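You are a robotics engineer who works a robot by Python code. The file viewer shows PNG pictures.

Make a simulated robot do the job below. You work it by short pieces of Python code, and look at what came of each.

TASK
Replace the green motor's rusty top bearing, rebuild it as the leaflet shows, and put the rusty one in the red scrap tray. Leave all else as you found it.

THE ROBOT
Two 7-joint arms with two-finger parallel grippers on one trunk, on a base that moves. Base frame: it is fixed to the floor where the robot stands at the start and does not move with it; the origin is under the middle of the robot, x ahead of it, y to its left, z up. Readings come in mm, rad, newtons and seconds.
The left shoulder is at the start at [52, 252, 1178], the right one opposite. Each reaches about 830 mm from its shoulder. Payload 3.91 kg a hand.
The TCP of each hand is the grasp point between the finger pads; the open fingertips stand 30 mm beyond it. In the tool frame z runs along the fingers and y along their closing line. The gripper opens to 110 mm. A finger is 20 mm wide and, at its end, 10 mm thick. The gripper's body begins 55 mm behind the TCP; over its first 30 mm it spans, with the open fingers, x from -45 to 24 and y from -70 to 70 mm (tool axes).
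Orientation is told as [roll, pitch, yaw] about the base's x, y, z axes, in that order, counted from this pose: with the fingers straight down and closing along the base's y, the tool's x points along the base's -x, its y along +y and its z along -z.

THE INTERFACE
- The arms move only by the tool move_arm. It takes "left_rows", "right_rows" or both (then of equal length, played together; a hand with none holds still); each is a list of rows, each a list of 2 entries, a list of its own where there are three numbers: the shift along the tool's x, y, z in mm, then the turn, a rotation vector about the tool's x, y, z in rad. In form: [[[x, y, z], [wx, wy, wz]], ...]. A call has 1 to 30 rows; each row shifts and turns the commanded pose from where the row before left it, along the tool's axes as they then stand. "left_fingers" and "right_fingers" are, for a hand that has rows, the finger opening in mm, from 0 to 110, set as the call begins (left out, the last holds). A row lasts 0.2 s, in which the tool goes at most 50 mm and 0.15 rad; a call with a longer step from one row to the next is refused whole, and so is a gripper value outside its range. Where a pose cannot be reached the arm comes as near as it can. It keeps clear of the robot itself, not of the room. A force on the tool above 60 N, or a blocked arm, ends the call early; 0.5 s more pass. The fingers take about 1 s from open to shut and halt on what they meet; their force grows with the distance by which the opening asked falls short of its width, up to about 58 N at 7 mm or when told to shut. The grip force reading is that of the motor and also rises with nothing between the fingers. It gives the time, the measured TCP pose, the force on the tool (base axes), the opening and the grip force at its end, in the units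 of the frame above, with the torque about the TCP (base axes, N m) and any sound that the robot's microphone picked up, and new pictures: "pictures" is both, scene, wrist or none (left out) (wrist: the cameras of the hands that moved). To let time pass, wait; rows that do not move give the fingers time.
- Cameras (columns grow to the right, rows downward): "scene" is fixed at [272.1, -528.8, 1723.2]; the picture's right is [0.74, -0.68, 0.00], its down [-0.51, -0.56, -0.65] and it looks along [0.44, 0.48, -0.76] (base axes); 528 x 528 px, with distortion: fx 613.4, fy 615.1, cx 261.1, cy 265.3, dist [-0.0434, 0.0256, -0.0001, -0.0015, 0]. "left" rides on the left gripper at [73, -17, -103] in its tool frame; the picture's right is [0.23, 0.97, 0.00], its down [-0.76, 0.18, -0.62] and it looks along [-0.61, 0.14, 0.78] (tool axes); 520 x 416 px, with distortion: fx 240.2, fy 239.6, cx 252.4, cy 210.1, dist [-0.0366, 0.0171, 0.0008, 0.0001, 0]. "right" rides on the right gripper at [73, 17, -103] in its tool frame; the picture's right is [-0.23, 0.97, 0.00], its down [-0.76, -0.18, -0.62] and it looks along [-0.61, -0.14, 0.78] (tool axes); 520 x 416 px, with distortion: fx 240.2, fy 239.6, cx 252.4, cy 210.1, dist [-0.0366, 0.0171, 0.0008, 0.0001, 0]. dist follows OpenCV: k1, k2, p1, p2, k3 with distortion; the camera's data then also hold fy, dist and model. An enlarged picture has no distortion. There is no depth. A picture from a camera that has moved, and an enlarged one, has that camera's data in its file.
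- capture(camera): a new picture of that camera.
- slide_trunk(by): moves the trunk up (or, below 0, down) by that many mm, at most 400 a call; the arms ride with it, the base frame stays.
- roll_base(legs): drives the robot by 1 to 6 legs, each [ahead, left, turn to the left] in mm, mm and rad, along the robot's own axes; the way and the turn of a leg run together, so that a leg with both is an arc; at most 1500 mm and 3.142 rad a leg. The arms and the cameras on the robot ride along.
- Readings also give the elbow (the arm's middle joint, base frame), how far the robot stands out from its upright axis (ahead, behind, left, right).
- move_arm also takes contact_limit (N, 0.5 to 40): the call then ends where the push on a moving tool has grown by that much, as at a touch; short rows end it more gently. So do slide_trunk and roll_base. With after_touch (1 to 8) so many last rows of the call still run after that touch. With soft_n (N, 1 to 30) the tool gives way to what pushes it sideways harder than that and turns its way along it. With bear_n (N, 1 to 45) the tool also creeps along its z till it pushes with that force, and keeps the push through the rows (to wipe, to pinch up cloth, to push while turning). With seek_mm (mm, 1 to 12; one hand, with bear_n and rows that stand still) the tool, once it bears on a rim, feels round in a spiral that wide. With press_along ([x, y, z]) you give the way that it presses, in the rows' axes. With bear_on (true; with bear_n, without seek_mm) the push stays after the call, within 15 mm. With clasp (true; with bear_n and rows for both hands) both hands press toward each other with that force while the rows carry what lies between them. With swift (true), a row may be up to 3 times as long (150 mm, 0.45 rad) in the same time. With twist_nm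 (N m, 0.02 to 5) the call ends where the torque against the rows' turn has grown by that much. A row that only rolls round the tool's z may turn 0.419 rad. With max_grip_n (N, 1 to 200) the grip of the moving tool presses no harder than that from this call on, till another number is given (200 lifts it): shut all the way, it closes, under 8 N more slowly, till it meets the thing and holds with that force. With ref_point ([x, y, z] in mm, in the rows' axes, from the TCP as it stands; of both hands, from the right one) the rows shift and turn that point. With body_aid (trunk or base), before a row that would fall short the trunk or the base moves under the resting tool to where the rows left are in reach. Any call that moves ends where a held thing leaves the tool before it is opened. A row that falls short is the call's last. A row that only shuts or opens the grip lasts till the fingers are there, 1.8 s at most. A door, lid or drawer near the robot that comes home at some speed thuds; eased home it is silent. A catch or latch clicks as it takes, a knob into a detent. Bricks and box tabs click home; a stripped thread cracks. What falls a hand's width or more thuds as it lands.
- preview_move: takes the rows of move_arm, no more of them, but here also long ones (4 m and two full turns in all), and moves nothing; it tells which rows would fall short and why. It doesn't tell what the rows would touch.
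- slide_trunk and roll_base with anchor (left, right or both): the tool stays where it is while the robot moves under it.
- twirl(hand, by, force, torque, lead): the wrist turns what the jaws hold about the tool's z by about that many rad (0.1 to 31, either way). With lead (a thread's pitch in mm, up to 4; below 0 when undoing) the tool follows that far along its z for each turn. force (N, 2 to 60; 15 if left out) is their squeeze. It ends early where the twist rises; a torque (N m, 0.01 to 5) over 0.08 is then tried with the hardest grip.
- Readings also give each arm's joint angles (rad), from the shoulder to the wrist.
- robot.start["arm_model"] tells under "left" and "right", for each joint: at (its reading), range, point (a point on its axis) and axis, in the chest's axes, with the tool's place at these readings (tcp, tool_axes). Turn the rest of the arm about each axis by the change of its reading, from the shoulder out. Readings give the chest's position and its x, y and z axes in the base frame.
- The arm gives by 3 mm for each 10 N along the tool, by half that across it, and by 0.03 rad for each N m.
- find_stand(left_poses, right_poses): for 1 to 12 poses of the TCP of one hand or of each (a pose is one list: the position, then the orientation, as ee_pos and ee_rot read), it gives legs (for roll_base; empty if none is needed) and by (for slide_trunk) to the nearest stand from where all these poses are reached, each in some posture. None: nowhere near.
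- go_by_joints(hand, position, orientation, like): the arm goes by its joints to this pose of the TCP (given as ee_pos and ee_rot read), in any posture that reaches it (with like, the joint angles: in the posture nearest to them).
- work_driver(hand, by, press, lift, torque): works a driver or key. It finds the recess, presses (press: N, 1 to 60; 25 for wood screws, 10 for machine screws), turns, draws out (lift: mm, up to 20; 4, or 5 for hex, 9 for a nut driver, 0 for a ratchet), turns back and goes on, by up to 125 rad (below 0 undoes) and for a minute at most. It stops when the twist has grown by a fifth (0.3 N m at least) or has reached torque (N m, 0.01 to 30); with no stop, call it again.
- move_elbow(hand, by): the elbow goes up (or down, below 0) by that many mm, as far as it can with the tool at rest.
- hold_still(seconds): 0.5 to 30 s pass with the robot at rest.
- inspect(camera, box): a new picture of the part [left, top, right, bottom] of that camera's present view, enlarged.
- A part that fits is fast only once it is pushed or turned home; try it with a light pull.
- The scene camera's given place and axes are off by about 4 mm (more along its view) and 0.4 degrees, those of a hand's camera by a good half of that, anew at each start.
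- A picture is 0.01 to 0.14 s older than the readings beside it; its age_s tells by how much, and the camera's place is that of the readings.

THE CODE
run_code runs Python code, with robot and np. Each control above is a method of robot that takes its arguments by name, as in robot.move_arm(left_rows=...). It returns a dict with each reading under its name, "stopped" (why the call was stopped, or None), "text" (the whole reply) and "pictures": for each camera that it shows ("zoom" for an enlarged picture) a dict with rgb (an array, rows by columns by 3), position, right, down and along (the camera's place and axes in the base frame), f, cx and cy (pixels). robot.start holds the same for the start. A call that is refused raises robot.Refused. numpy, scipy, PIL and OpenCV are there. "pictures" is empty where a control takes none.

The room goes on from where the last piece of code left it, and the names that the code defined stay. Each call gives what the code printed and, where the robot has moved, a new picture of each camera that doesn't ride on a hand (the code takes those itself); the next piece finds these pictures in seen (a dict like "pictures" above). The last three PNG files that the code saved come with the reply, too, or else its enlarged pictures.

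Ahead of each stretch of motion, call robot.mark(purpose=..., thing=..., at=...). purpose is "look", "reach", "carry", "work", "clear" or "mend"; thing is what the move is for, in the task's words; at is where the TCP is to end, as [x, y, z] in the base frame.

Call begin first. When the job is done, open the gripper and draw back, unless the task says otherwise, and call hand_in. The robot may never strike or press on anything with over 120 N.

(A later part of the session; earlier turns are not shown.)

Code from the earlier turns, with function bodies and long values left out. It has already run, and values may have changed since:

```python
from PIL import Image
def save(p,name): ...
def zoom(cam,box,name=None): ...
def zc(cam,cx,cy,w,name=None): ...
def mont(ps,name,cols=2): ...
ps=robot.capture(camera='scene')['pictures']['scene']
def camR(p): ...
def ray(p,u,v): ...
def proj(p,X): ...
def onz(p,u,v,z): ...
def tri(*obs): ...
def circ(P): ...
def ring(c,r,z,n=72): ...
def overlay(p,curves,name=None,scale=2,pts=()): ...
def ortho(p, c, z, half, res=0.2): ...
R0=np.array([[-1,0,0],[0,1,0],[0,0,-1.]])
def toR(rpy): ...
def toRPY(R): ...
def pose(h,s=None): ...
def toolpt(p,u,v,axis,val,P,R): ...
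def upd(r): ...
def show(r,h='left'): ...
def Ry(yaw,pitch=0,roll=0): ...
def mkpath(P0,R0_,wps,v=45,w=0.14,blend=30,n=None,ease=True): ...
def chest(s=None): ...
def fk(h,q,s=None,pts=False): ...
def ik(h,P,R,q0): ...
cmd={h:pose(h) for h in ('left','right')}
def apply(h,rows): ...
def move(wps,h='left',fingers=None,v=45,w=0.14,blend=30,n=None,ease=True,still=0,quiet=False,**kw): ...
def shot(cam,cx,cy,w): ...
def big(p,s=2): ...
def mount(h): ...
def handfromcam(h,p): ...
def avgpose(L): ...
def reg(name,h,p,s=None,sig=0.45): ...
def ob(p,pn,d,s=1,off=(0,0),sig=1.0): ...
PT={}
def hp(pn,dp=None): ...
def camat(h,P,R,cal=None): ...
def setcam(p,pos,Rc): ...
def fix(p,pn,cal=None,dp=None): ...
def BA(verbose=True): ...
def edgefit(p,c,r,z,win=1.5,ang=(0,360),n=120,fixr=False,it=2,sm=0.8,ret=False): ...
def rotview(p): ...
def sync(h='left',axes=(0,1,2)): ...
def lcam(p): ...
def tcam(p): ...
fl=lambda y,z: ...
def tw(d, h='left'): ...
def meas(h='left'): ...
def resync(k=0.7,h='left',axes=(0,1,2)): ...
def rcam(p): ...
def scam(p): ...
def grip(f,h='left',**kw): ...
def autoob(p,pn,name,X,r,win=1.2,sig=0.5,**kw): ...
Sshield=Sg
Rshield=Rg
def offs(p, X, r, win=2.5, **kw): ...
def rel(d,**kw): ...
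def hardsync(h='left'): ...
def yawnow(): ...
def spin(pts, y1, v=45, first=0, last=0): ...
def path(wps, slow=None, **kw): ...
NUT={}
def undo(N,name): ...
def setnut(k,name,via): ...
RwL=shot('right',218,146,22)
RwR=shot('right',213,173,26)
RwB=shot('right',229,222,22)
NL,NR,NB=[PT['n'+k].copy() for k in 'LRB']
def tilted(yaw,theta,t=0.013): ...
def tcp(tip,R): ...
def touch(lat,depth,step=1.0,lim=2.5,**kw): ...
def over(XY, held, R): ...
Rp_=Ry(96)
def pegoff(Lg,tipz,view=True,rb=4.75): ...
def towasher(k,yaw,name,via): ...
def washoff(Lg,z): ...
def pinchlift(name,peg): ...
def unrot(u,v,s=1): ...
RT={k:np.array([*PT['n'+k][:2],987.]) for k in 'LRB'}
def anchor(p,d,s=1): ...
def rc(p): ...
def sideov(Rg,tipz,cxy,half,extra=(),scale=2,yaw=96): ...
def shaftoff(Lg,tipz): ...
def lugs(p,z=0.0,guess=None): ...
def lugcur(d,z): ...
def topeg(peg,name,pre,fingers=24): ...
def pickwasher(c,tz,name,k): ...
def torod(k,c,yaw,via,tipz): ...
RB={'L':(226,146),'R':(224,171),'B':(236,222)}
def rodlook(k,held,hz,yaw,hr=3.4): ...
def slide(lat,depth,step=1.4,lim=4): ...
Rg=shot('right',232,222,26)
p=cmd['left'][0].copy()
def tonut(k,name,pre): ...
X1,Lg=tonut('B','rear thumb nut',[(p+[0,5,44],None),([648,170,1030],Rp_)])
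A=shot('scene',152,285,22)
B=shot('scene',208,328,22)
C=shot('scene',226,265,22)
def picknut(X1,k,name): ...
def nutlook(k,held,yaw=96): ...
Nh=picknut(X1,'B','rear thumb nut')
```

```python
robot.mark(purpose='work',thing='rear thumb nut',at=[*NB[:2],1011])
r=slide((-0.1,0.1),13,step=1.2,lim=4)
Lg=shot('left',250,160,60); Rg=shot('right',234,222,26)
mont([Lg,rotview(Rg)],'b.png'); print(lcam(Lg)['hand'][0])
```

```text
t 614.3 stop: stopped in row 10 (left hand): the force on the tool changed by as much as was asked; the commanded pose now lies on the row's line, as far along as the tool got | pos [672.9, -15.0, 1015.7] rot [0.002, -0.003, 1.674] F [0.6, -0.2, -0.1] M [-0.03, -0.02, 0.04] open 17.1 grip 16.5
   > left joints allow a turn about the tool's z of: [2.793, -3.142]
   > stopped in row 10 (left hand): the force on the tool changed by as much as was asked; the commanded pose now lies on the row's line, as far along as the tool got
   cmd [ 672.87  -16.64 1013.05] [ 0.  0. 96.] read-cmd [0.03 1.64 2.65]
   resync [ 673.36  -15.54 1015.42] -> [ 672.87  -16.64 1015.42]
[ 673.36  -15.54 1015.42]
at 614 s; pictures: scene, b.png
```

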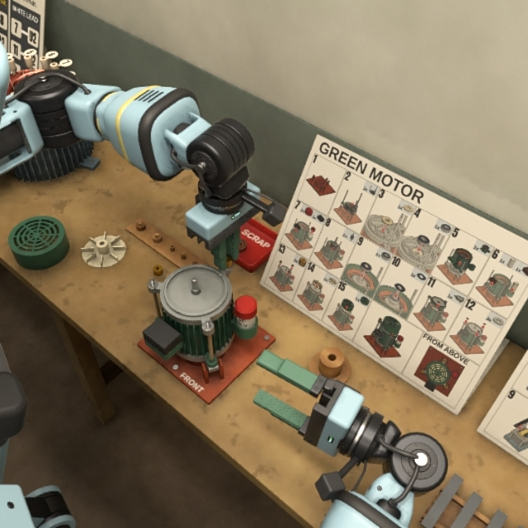

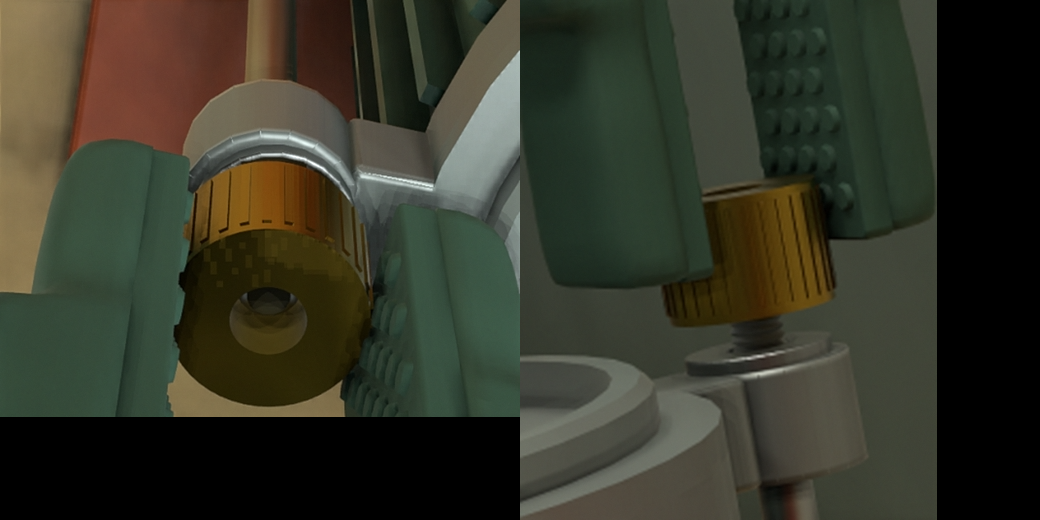

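```python
r=upd(robot.twirl(hand='left',by=31,force=20,lead=1.0,torque=0.3)); show(r); print(r['left_joint angles'],r['left_elbow'])
Lg=shot('left',250,160,70); Rg=shot('right',234,222,26)
mont([Lg,rotview(Rg)],'b.png')
```

```text
t 679.5 stop: None | pos [673.4, -14.7, 1011.9] rot [0.001, -0.012, -0.781] F [0.4, 0.0, 0.3] M [-0.04, 0.0, 0.02] open 28.0 grip 0.0
   > fingers rolled: 21.293
   > strokes: 8
[1.864, 0.45, -1.347, 1.625, -1.663, 1.74, -2.567] [577.0, 277.4, 1152.6]
at 679 s; pictures: scene, b.png
```

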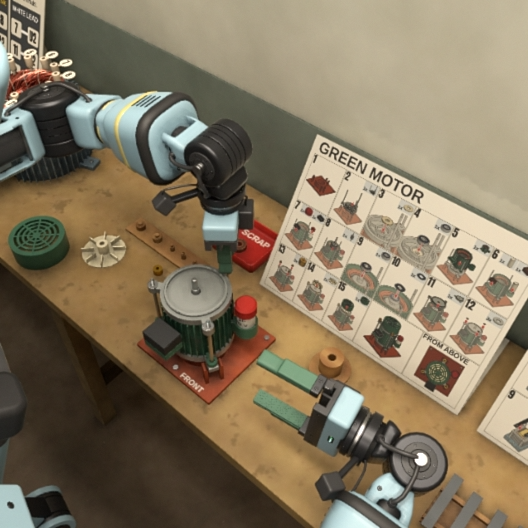

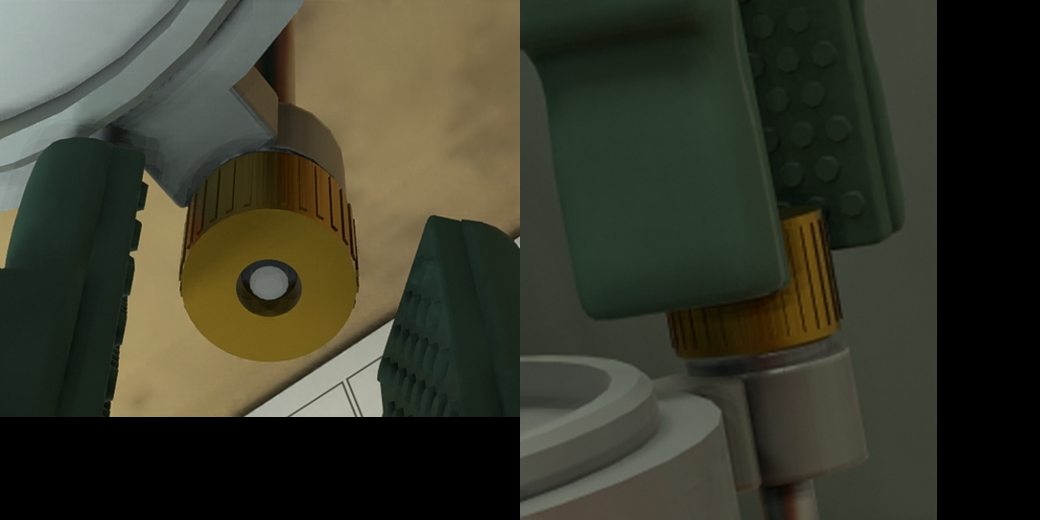

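```python
r=upd(robot.twirl(hand='left',by=12,force=20,lead=1.0,torque=0.3)); show(r); print(r['left_joint angles'],r['left_elbow'])
Lg=shot('left',250,160,70); Rg=shot('right',231,222,24)
mont([Lg,rotview(Rg)],'b.png')
```

```text
t 734.0 stop: None | pos [672.2, -14.6, 1010.9] rot [-0.012, -0.005, -0.211] F [0.0, 0.4, -0.5] M [0.0, 0.0, -0.02] open 27.6 grip 0.0
   > fingers rolled: 12.008
   > strokes: 6
[1.838, 0.449, -1.318, 1.628, -1.677, 1.761, -2.002] [575.0, 277.8, 1144.8]
at 734 s; pictures: scene, b.png
```

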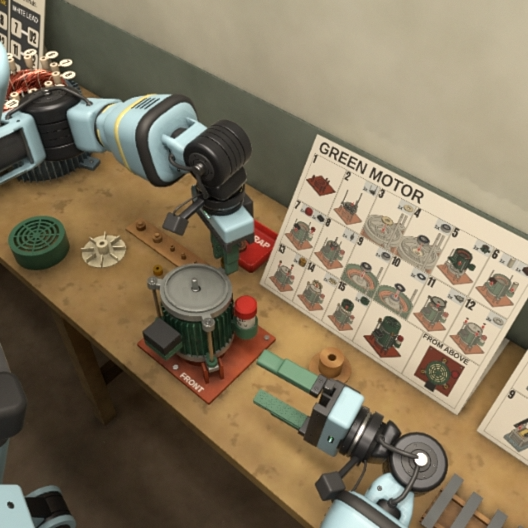

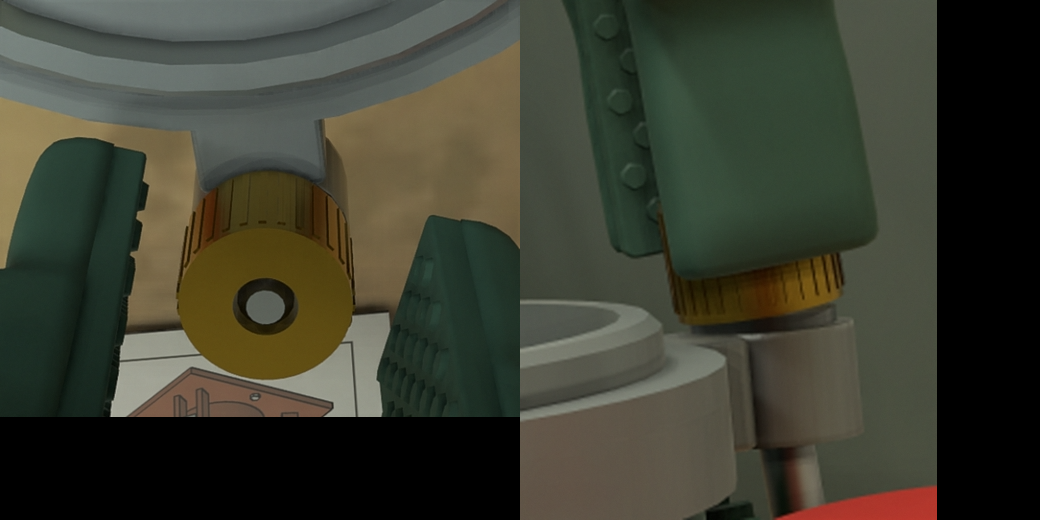

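```python
print(r['text'])
import os,glob
fs=sorted(glob.glob('*_zoom.png')); print(len(fs),fs[:3],fs[-3:])
Lg=shot('left',250,160,70); print(offs(Lg,NB,9,win=1.5))
Sg=shot('scene',195,300,100)
Rn=shot('right',225,190,90)
mont([big(rotview(Rshield)),big(rotview(Rn))],'b.png'); Image.open('b.png').crop((0,300,1668,900)).save('c.png')
mont([Sshield,Sg],'a.png')
```

```text
time_s: 734.0
left_ee_pos: [672.2, -14.6, 1010.9]
left_ee_rot: [-0.012, -0.005, -0.211]
left_ft_force: [0.0, 0.4, -0.5]
left_mean force: [0.24, 0.18, -0.38]
left_moment: [0.0, 0.0, -0.02]
left_opening: 27.6
left_grasp_force: 0.0
left_joint angles: [1.838, 0.449, -1.318, 1.628, -1.677, 1.761, -2.002]
left_elbow: [575.0, 277.8, 1144.8]
right_ee_pos: [559.6, -253.8, 1024.2]
right_ee_rot: [1.665, -0.077, 0.294]
right_ft_force: [-1.1, 0.8, 0.0]
right_mean force: [-0.09, -0.15, 0.18]
right_moment: [0.0, -0.03, 0.0]
right_opening: 110.1
right_grasp_force: 0.1
right_joint angles: [1.045, 0.538, -0.517, 1.436, -0.714, 1.674, -2.974]
right_elbow: [315.7, -466.0, 960.9]
trunk travel left (down, up): [-435.0, 79.0]
robot x, y, heading: [148.6, -16.7, -0.196]
stands out: [598.0, 280.0, 442.0, 487.0]
chest position: [181.1, -21.8, 1184.1]
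chest axes: [[0.9043, -0.1819, -0.3863], [0.1972, 0.9804, 0.0], [0.3787, -0.0762, 0.9224]]
fingers rolled: 12.008
strokes: 6
0 [] []
   expect [0.46 0.48 7.19] seen [ 0.05 -0.06  7.19] r 9.15 by size [-1.14 -0.31  9.25] 0.138 110 hand [ 672.03  -15.66 1010.75] [ -0.71  -0.23 -12.1 ]
(array([ 0.05, -0.06,  7.19]), array([-1.14, -0.31,  9.25]))
at 734 s; pictures: b.png, c.png, a.png
```

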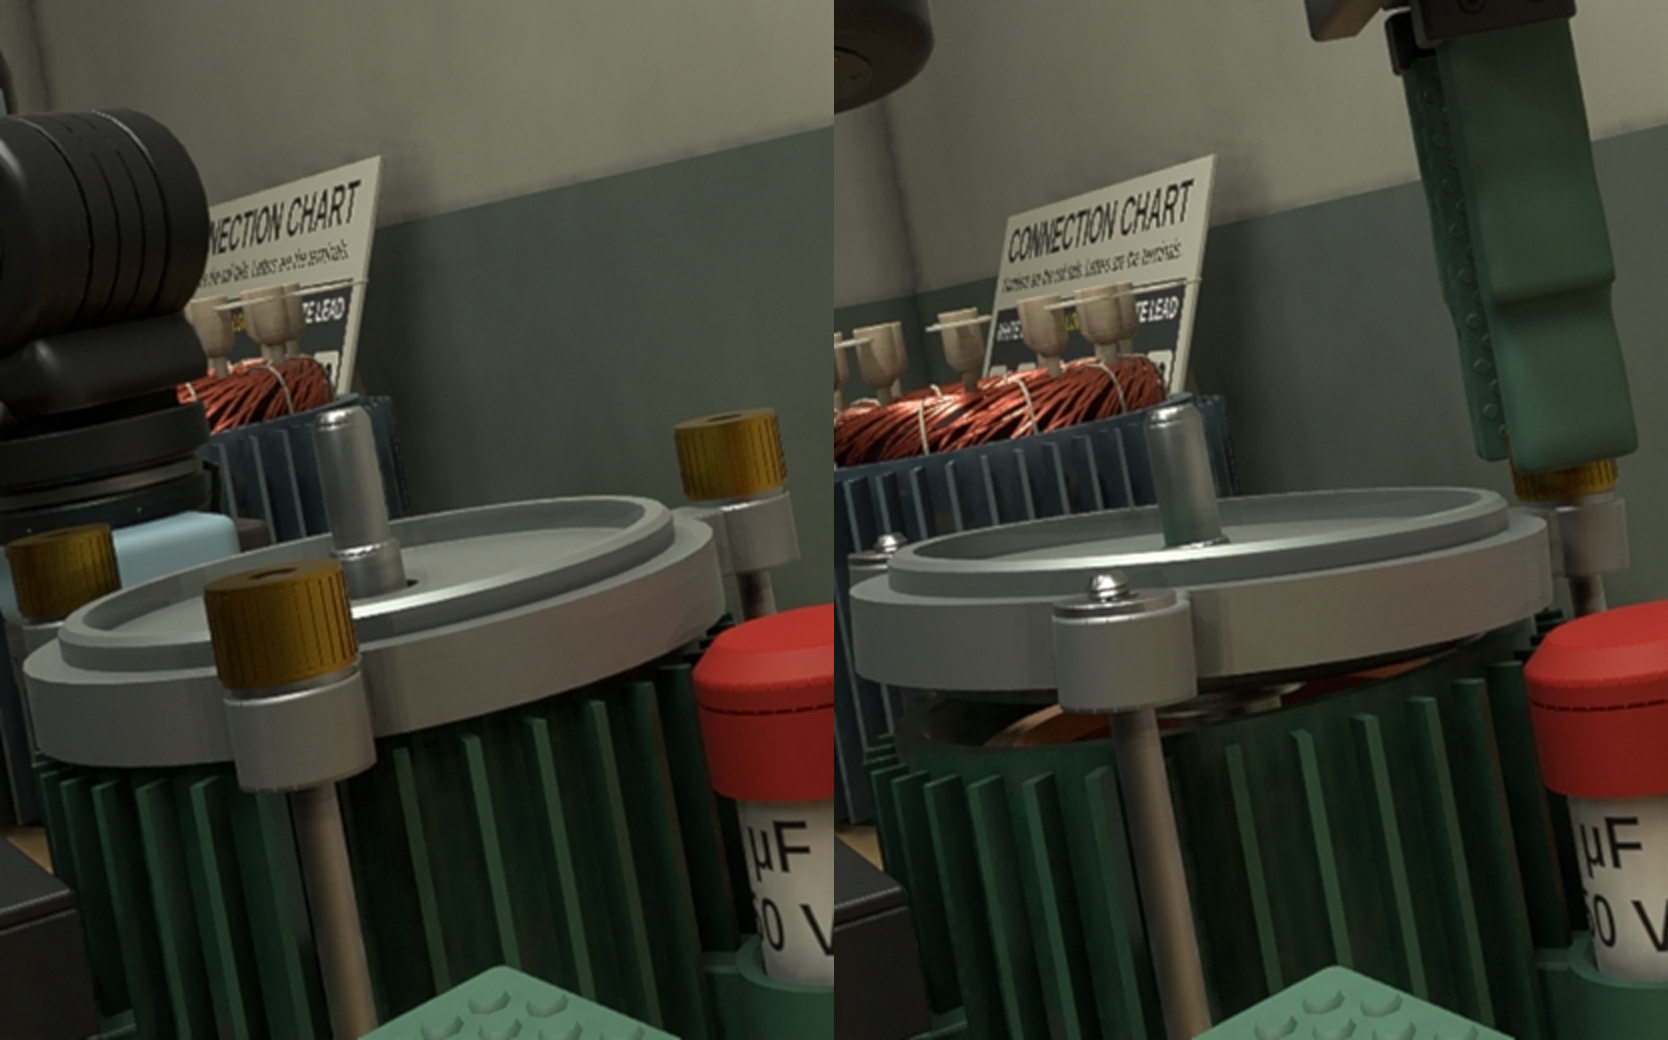

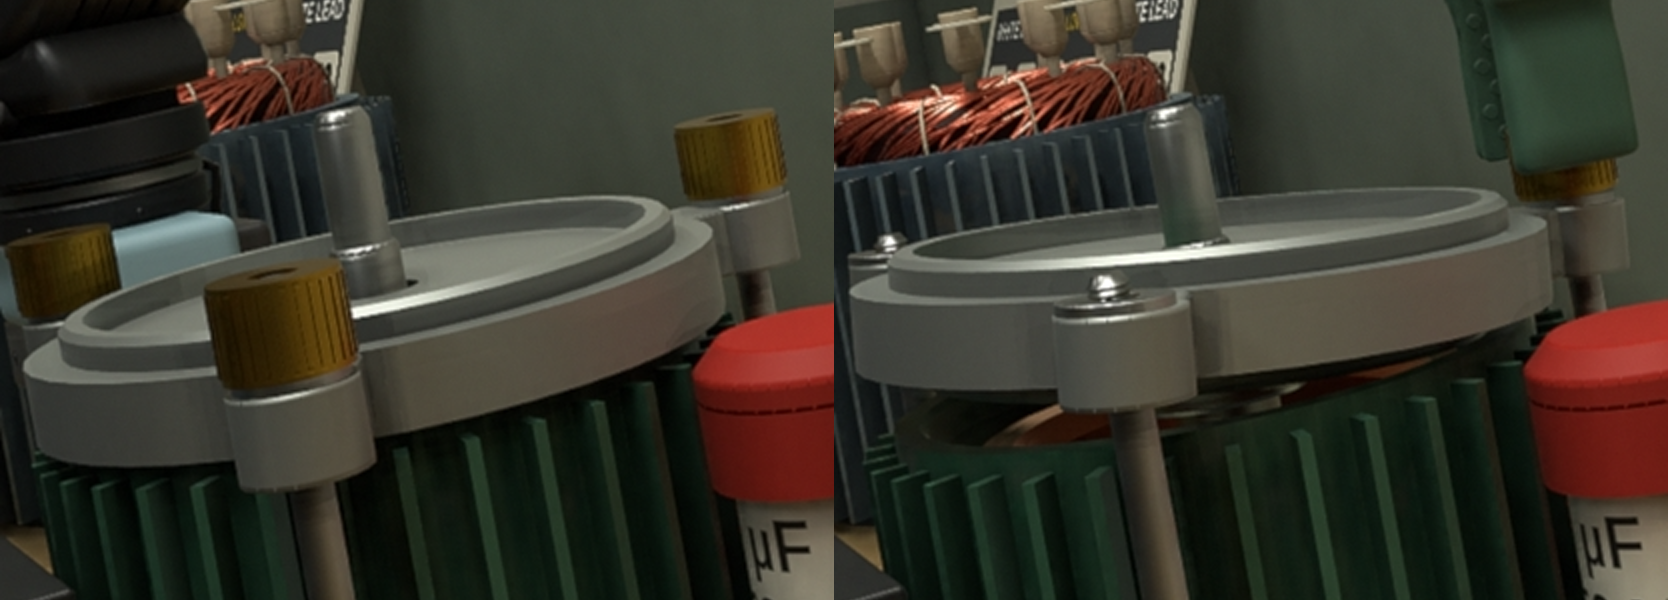

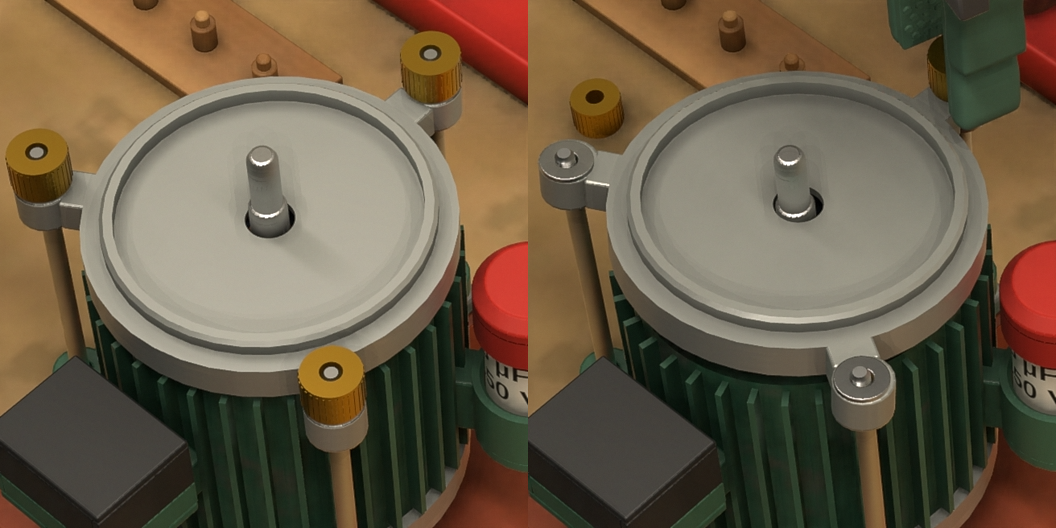

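```python
robot.mark(purpose='mend',thing='rear thumb nut',at=[*NB[:2],1012.5])
r=upd(robot.twirl(hand='left',by=-10.8,force=20,lead=-1.0)); show(r); print(r['left_joint angles'],r['left_elbow'])
Sg=shot('scene',195,300,100); Rn=shot('right',225,190,90); Rg=shot('right',231,222,24)
mont([Sg,rotview(Rn),rotview(Rg)],'a.png',3)
```

```text
t 769.6 stop: None | pos [672.9, -13.5, 1012.6] rot [0.009, -0.009, -1.976] F [0.1, -0.1, 0.8] M [-0.02, -0.02, 0.01] open 28.0 grip 0.0
   > fingers rolled: -10.804
   > strokes: 4
[1.728, 0.41, -1.157, 1.627, -1.787, 1.88, 2.498] [576.1, 264.3, 1110.2]
at 770 s; pictures: scene, a.png
```

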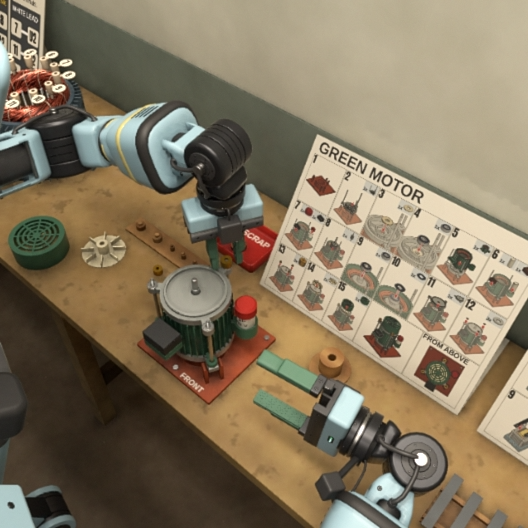

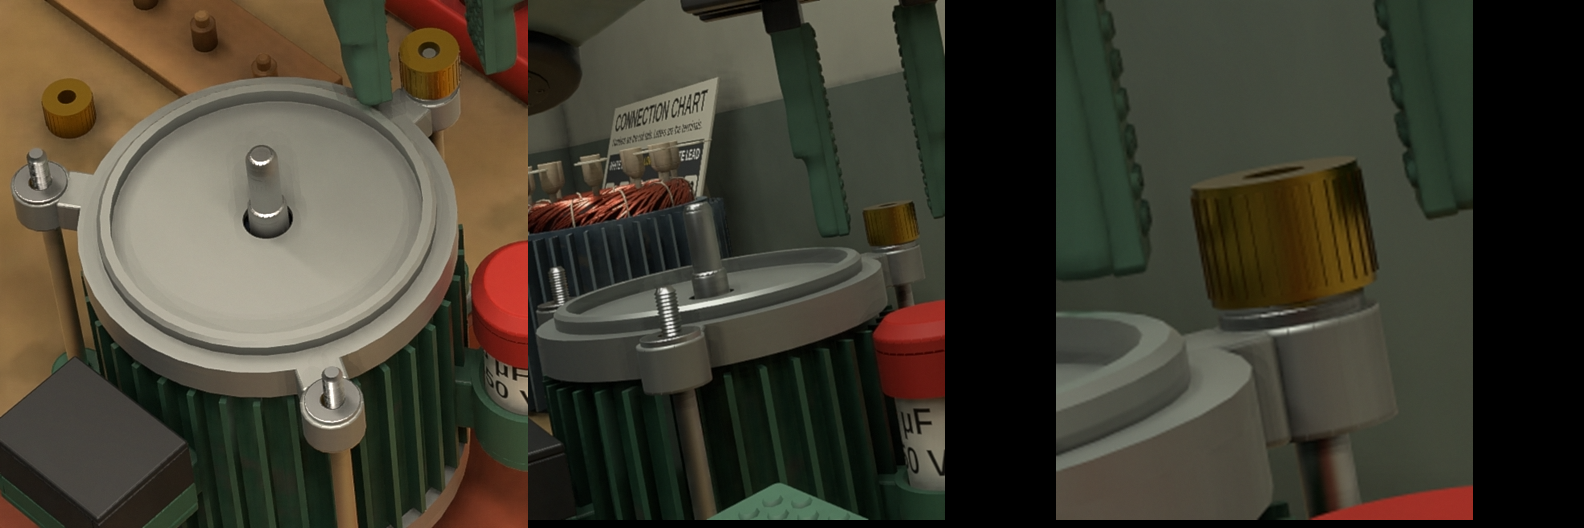

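```python
def nutz(k,p=None):
    N=PT['n'+k]
    p=p or shot('scene',*proj(scam(ps),N)[0],24); q=scam(p); z=N[2]
    for i in range(3):
        c,rr,e,n=edgefit(q,N,3.3,z,0.9,it=2); o=q['position']; d=np.array([*c,z])-o
        s=((N[:2]-o[:2])@d[:2])/(d[:2]@d[:2]); z=o[2]+s*d[2]
    return round(z-N[2],2),rr,e,n
print('orig',[nutz(k,Sshield) for k in 'LRB'],'now',nutz('B',Sg),nutz('B'))
A=shot('right',218,146,22); B=shot('right',213,173,26); C=shot('right',229,222,22)
mont([rotview(x) for x in (RwL,RwR,RwB,A,B,C)],'b.png',3)
```

```text
orig [(np.float64(0.07), 3.31, 0.003, 76), (np.float64(-0.05), 3.31, 0.005, 79), (np.float64(-0.05), 3.29, 0.003, 72)] now (np.float64(1.45), 3.26, 0.026, 119) (np.float64(1.27), 3.36, 0.028, 120)
at 770 s; pictures: b.png
```

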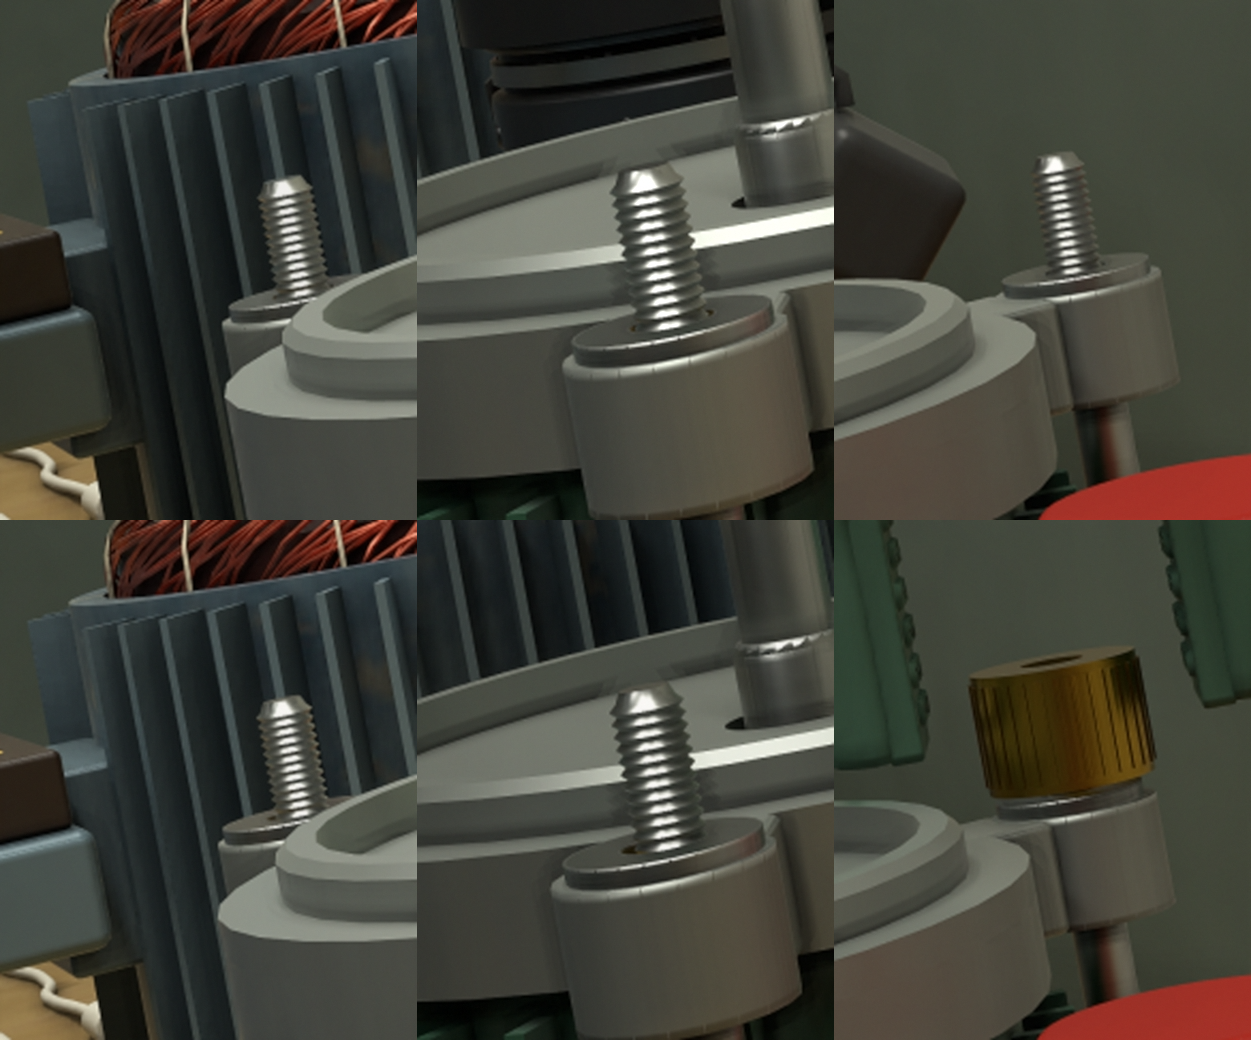

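```python
robot.mark(purpose='work',thing='rear thumb nut',at=[*NB[:2],1011.5])
r=upd(robot.twirl(hand='left',by=6.4,force=20,lead=1.0,torque=0.15)); show(r); print(r['left_joint angles'],r['left_elbow'])
Sg=shot('scene',195,300,100); Rn=shot('right',225,190,90); Rg=shot('right',231,222,24)
try: print(nutz('B'))
except Exception as e: print(e)
mont([Sg,rotview(Rn),rotview(Rg)],'a.png',3)
```

```text
t 787.3 stop: None | pos [673.0, -13.9, 1011.7] rot [-0.011, 0.007, 1.043] F [0.9, 0.3, -0.3] M [-0.02, -0.02, 0.03] open 26.4 grip 0.0
   > fingers rolled: 6.405
   > strokes: 3
[1.824, 0.443, -1.295, 1.625, -1.695, 1.778, -0.749] [574.3, 274.4, 1136.6]
(np.float64(0.26), 3.36, 0.008, 100)
at 787 s; pictures: scene, a.png
```

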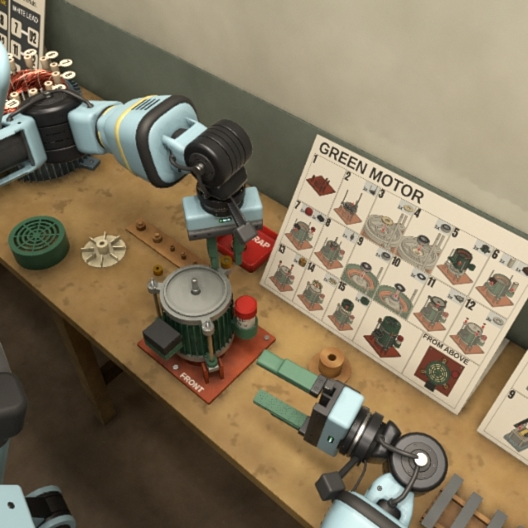

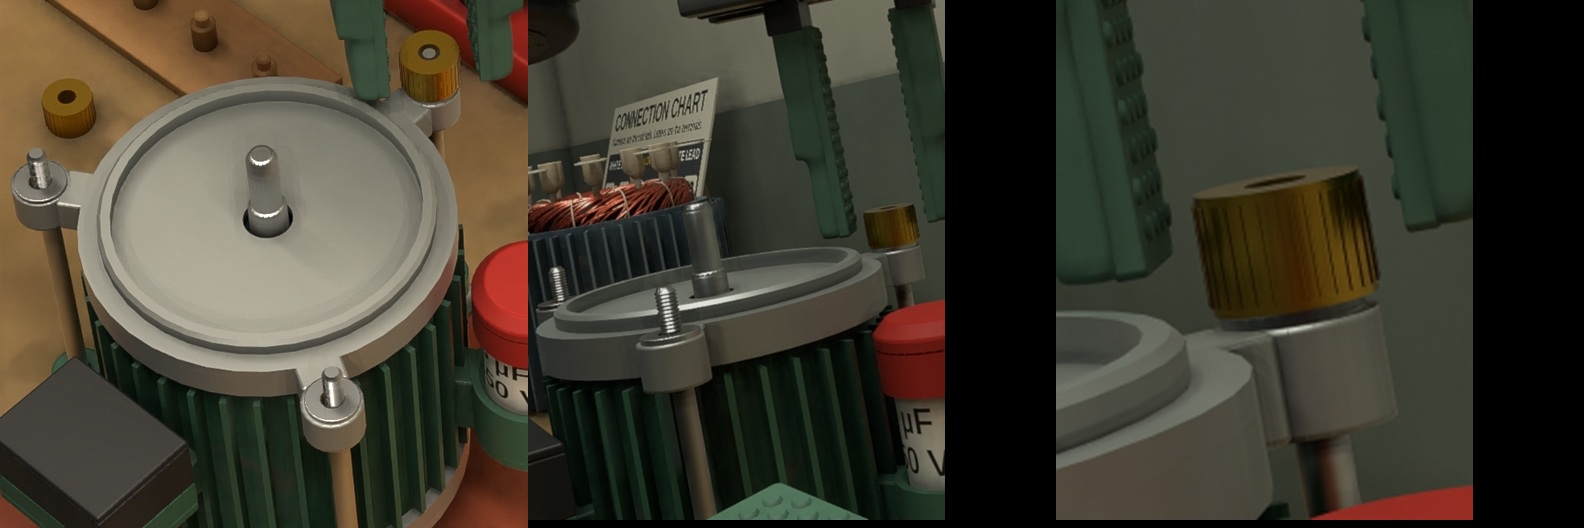

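```python
hardsync(); robot.mark(purpose='clear',thing='rear thumb nut',at=[*NB[:2],1040])
p=cmd['left'][0].copy(); move([(p+[0,0,14],None)],v=7)
X1,Lg=tonut('R','right thumb nut',[(p+[0,5,42],None),([650,140,1030],Ry(90))])
save(Lg,'b.png')
```

```text
hardsync [ 673.28  -14.37 1011.78] [-0.58  0.39 59.76]
t 788.4 stop: None | pos [672.1, -13.9, 1026.3] rot [-0.011, 0.007, 1.043] F [-0.6, 0.4, 0.0] M [-0.01, -0.02, 0.03] open 26.4 grip 0.0
   > left joints allow a turn about the tool's z of: [2.269, -3.665]
   cmd [ 673.28  -14.37 1025.78] [-0.58  0.39 59.76] read-cmd [-1.18  0.47  0.52]
t 791.5 stop: None | pos [648.2, 166.3, 861.7] rot [0.001, 0.0, 1.675] F [-0.3, 0.4, -0.1] M [0.02, 0.01, -0.01] open 30.0 grip 0.0
   > left joints allow a turn about the tool's z of: [2.618, -3.316]
   cmd [647.26 166.79 861.  ] [ 0.  0. 96.] read-cmd [ 0.94 -0.49  0.7 ] elbow [493.9, 433.4, 1099.6] rows 15
   expect [1.55 0.69 0.99] seen [0.98 0.21 0.99] r 9.07 by size [0.42 0.09 2.01] 0.06 119 hand [648.11 165.33 861.01] [ 0.01  0.03 95.94]
at 792 s; pictures: scene, b.png
```

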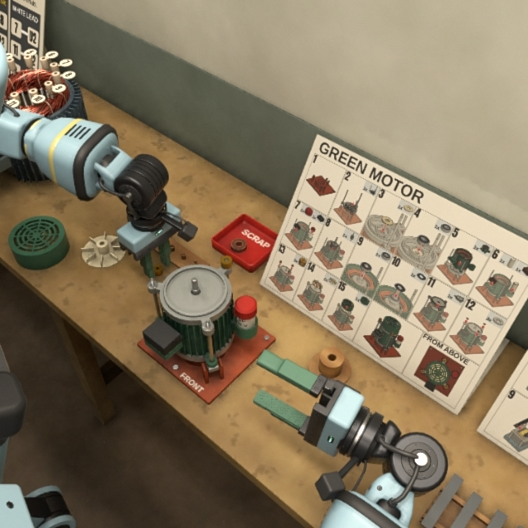

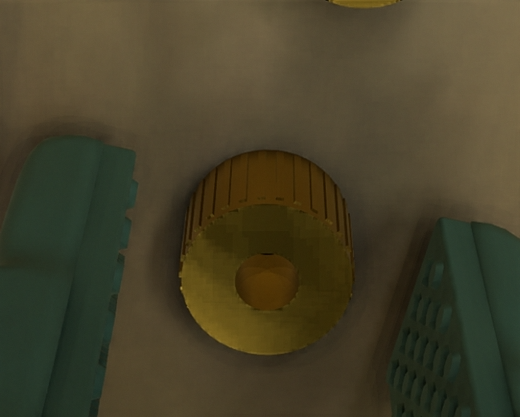

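```python
Nh=picknut(np.array([0.7,0.15,1.5]),'R','right thumb nut')
torod('R',Nh,96,[640,130,1062],1002.5-Nh[2])
t,tz,lc=nutlook('R',Nh)
```

```text
t 792.8 stop: None | pos [646.3, 166.8, 855.7] rot [0.001, 0.0, 1.676] F [-0.7, -0.2, -0.1] M [0.0, 0.02, 0.04] open 25.4 grip 0.1
   > left joints allow a turn about the tool's z of: [2.618, -3.316]
   cmd [647.14 167.3  855.7 ] [ 0.  0. 96.] read-cmd [-0.84 -0.5   0.  ]
t 793.9 stop: None | pos [646.4, 166.8, 855.6] rot [0.001, 0.0, 1.676] F [-0.4, 0.8, -0.5] M [0.0, -0.04, -0.01] open 16.3 grip 16.3
   > left joints allow a turn about the tool's z of: [2.618, -3.316]
   expect [ 0.5  -0.74  6.47] seen [0.6  0.28 6.47] r 9.05 by size [0.2  0.19 7.17] 0.194 113 hand [646.58 166.22 855.53] [-0.01  0.01 95.99]
t 795.0 stop: None | pos [644.7, 166.3, 868.7] rot [0.001, 0.0, 1.676] F [-0.7, 0.0, 0.4] M [-0.01, 0.02, -0.02] open 16.3 grip 15.7
   > left joints allow a turn about the tool's z of: [2.618, -3.316]
   cmd [647.14 167.3  869.7 ] [ 0.  0. 96.] read-cmd [-2.44 -1.   -1.  ]
t 798.7 stop: None | pos [575.6, -86.4, 1024.7] rot [0.001, 0.0, 1.676] F [-0.3, -0.6, -0.8] M [0.0, 0.0, -0.02] open 16.3 grip 15.9
   > left joints allow a turn about the tool's z of: [3.142, -2.793]
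   cmd [ 575.67  -87.89 1026.03] [ 0.  0. 96.] read-cmd [-0.07  1.49 -1.33] elbow [581.8, 220.3, 1176.7] rows 17
tips 994.8021357281559 [ 0.02  0.04 96.03]
expect [ 0.43  0.25 -7.8 ] washer (array([-0.5 ,  0.31]), 7.8, 0.089, 118) nut (array([0.42, 0.24]), 8.91, 0.033, 110)
at 799 s; pictures: scene, c.png
```

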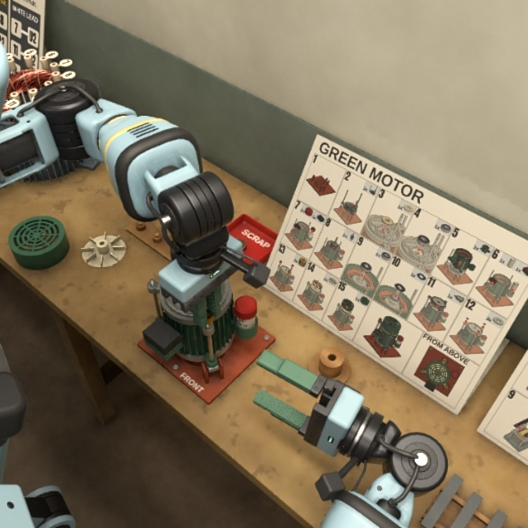

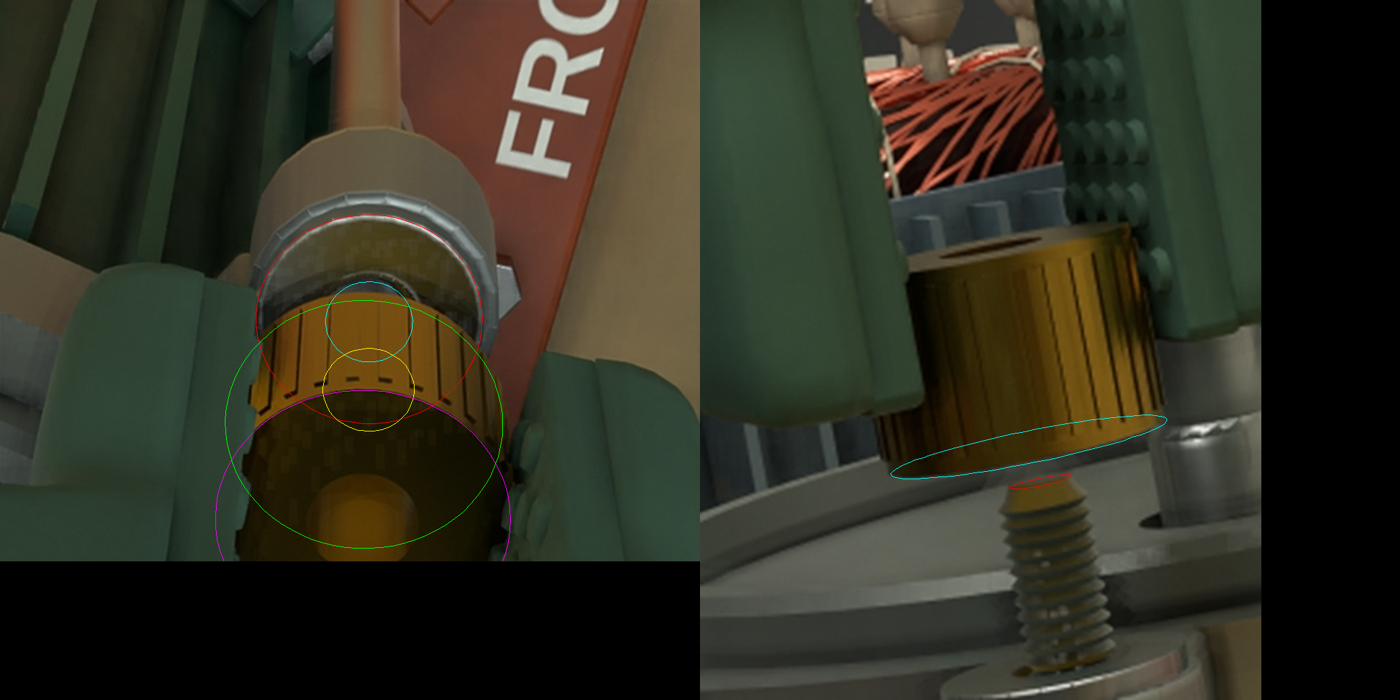

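```python
robot.mark(purpose='work',thing='right thumb nut',at=[*NR[:2],1011])
r=slide((-0.7,-0.1),13,step=1.2,lim=4)
Lg=shot('left',250,160,60); Rg=shot('right',221,172,30); hz=lcam(Lg)['hand'][0][2]; print(hz-30+Nh[2]-988)
if r['stopped'] and hz<1016.5:
    r=upd(robot.twirl(hand='left',by=21.0,force=20,lead=1.0,torque=0.15)); show(r); print(r['left_joint angles'],r['left_elbow'])
Rg2=shot('right',221,172,30); Sg=shot('scene',195,300,100)
try: print(nutz('R'))
except Exception as e: print(e)
mont([rotview(Rg),rotview(Rg2),Sg],'b.png',3)
```

```text
t 800.7 stop: stopped in row 7 (left hand): the force on the tool changed by as much as was asked; the commanded pose now lies on the row's line, as far along as the tool got | pos [576.9, -88.2, 1021.6] rot [0.001, 0.0, 1.676] F [0.5, -0.2, 0.3] M [0.02, 0.02, -0.01] open 16.3 grip 15.5
   > left joints allow a turn about the tool's z of: [3.142, -2.793]
   > stopped in row 7 (left hand): the force on the tool changed by as much as was asked; the commanded pose now lies on the row's line, as far along as the tool got
   cmd [ 575.85  -88.58 1013.03] [ 0.  0. 96.] read-cmd [1.05 0.38 8.57]
   resync [ 576.42  -89.35 1020.6 ] -> [ 575.85  -88.58 1020.6 ]
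9.067590377103329
(np.float64(-0.61), 3.14, 0.327, 98)
at 801 s; pictures: scene, b.png
```

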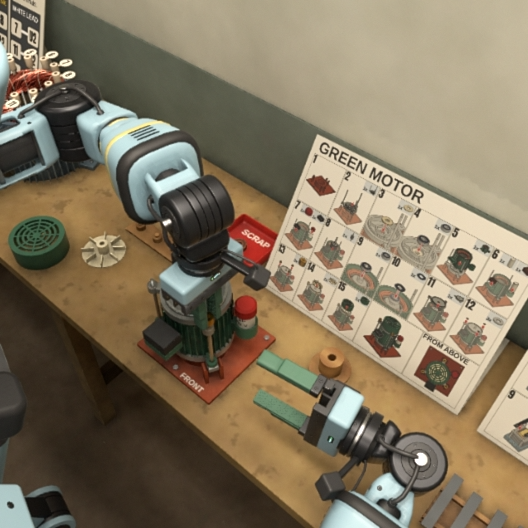

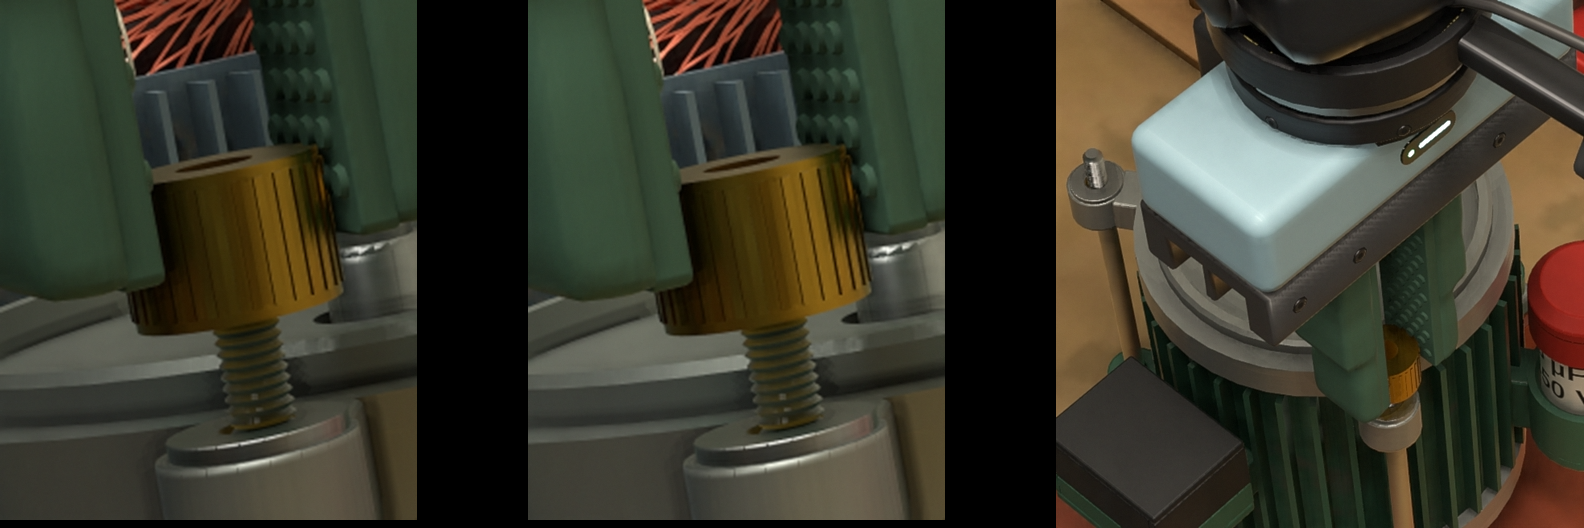

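```python
t,tz,lc=nutlook('R',Nh)
```

```text
tips 990.5961796774575 [ 0.03  0.   96.02]
expect [ 2.12  0.86 -3.6 ] washer (array([0.51, 0.08]), 7.8, 0.185, 117) nut (array([0.44, 0.24]), 8.94, 0.031, 111)
at 801 s; pictures: c.png
```

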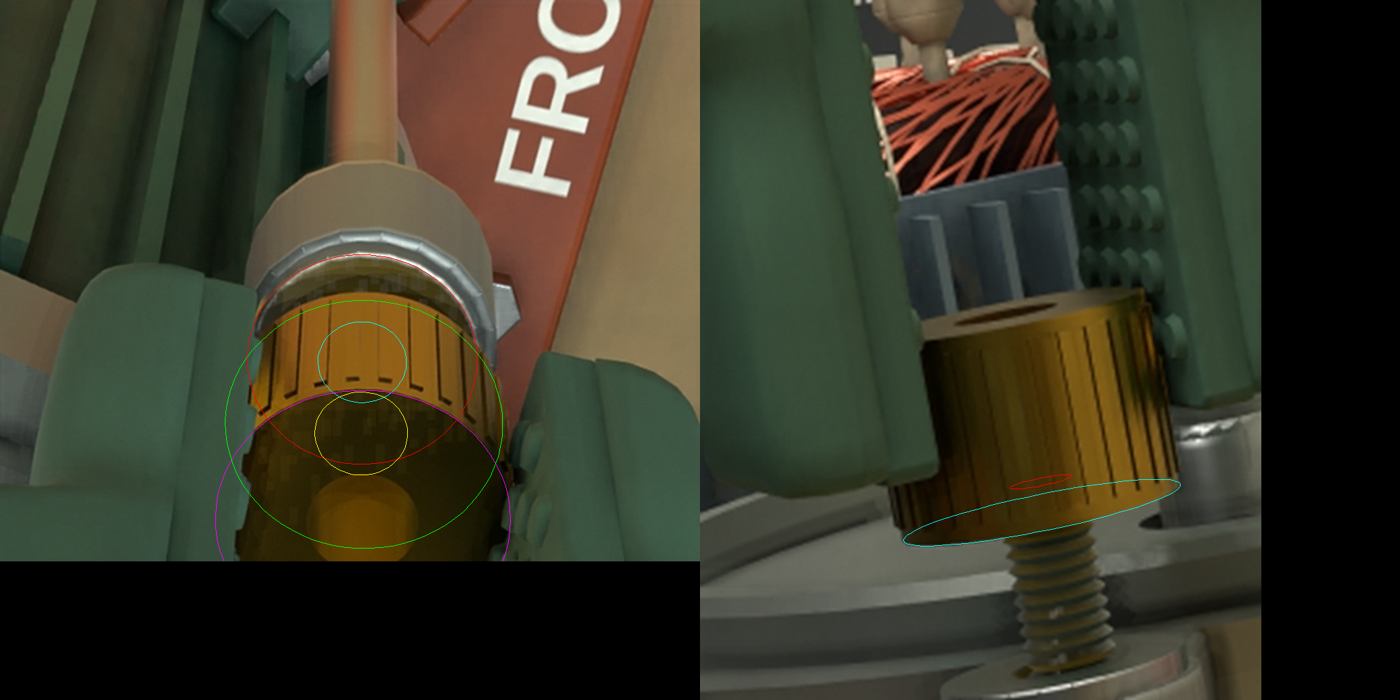

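```python
r=slide((0.1,0.0),8.5,step=1.2,lim=5)
Lg=shot('left',250,160,60); Rg=shot('right',221,172,30); hz=lcam(Lg)['hand'][0][2]; print(hz-30+Nh[2]-988)
if hz<1016.5:
    r=upd(robot.twirl(hand='left',by=21.0,force=20,lead=1.0,torque=0.15)); show(r); print(r['left_joint angles'],r['left_elbow'])
Rg2=shot('right',221,172,30); Sg=shot('scene',195,300,100)
try: print(nutz('R'))
except Exception as e: print(e)
mont([rotview(Rg),rotview(Rg2),Sg],'b.png',3)
```

```text
t 803.1 stop: stopped in row 8 (left hand): the force on the tool changed by as much as was asked; the commanded pose now lies on the row's line, as far along as the tool got | pos [575.3, -88.0, 1014.3] rot [-0.001, -0.002, 1.676] F [2.5, 1.9, 0.7] M [0.02, -0.03, 0.0] open 16.3 grip 15.8
   > left joints allow a turn about the tool's z of: [3.142, -2.793]
   > stopped in row 8 (left hand): the force on the tool changed by as much as was asked; the commanded pose now lies on the row's line, as far along as the tool got
   cmd [ 575.84  -88.48 1012.1 ] [ 0.  0. 96.] read-cmd [-0.54  0.48  2.2 ]
   resync [ 575.9   -87.81 1014.29] -> [ 575.84  -88.48 1014.29]
2.76176650977402
t 867.2 stop: None | pos [574.7, -87.6, 1013.1] rot [0.01, 0.008, -0.48] F [0.7, 0.0, -0.6] M [-0.03, 0.02, 0.0] open 25.9 grip 0.1
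   > fingers rolled: 20.996
   > strokes: 8
[1.869, 0.264, -1.379, 1.772, -1.63, 1.763, -1.93] [580.7, 213.7, 1149.5]
(np.float64(-0.38), 3.48, 0.252, 108)
at 867 s; pictures: scene, b.png
```

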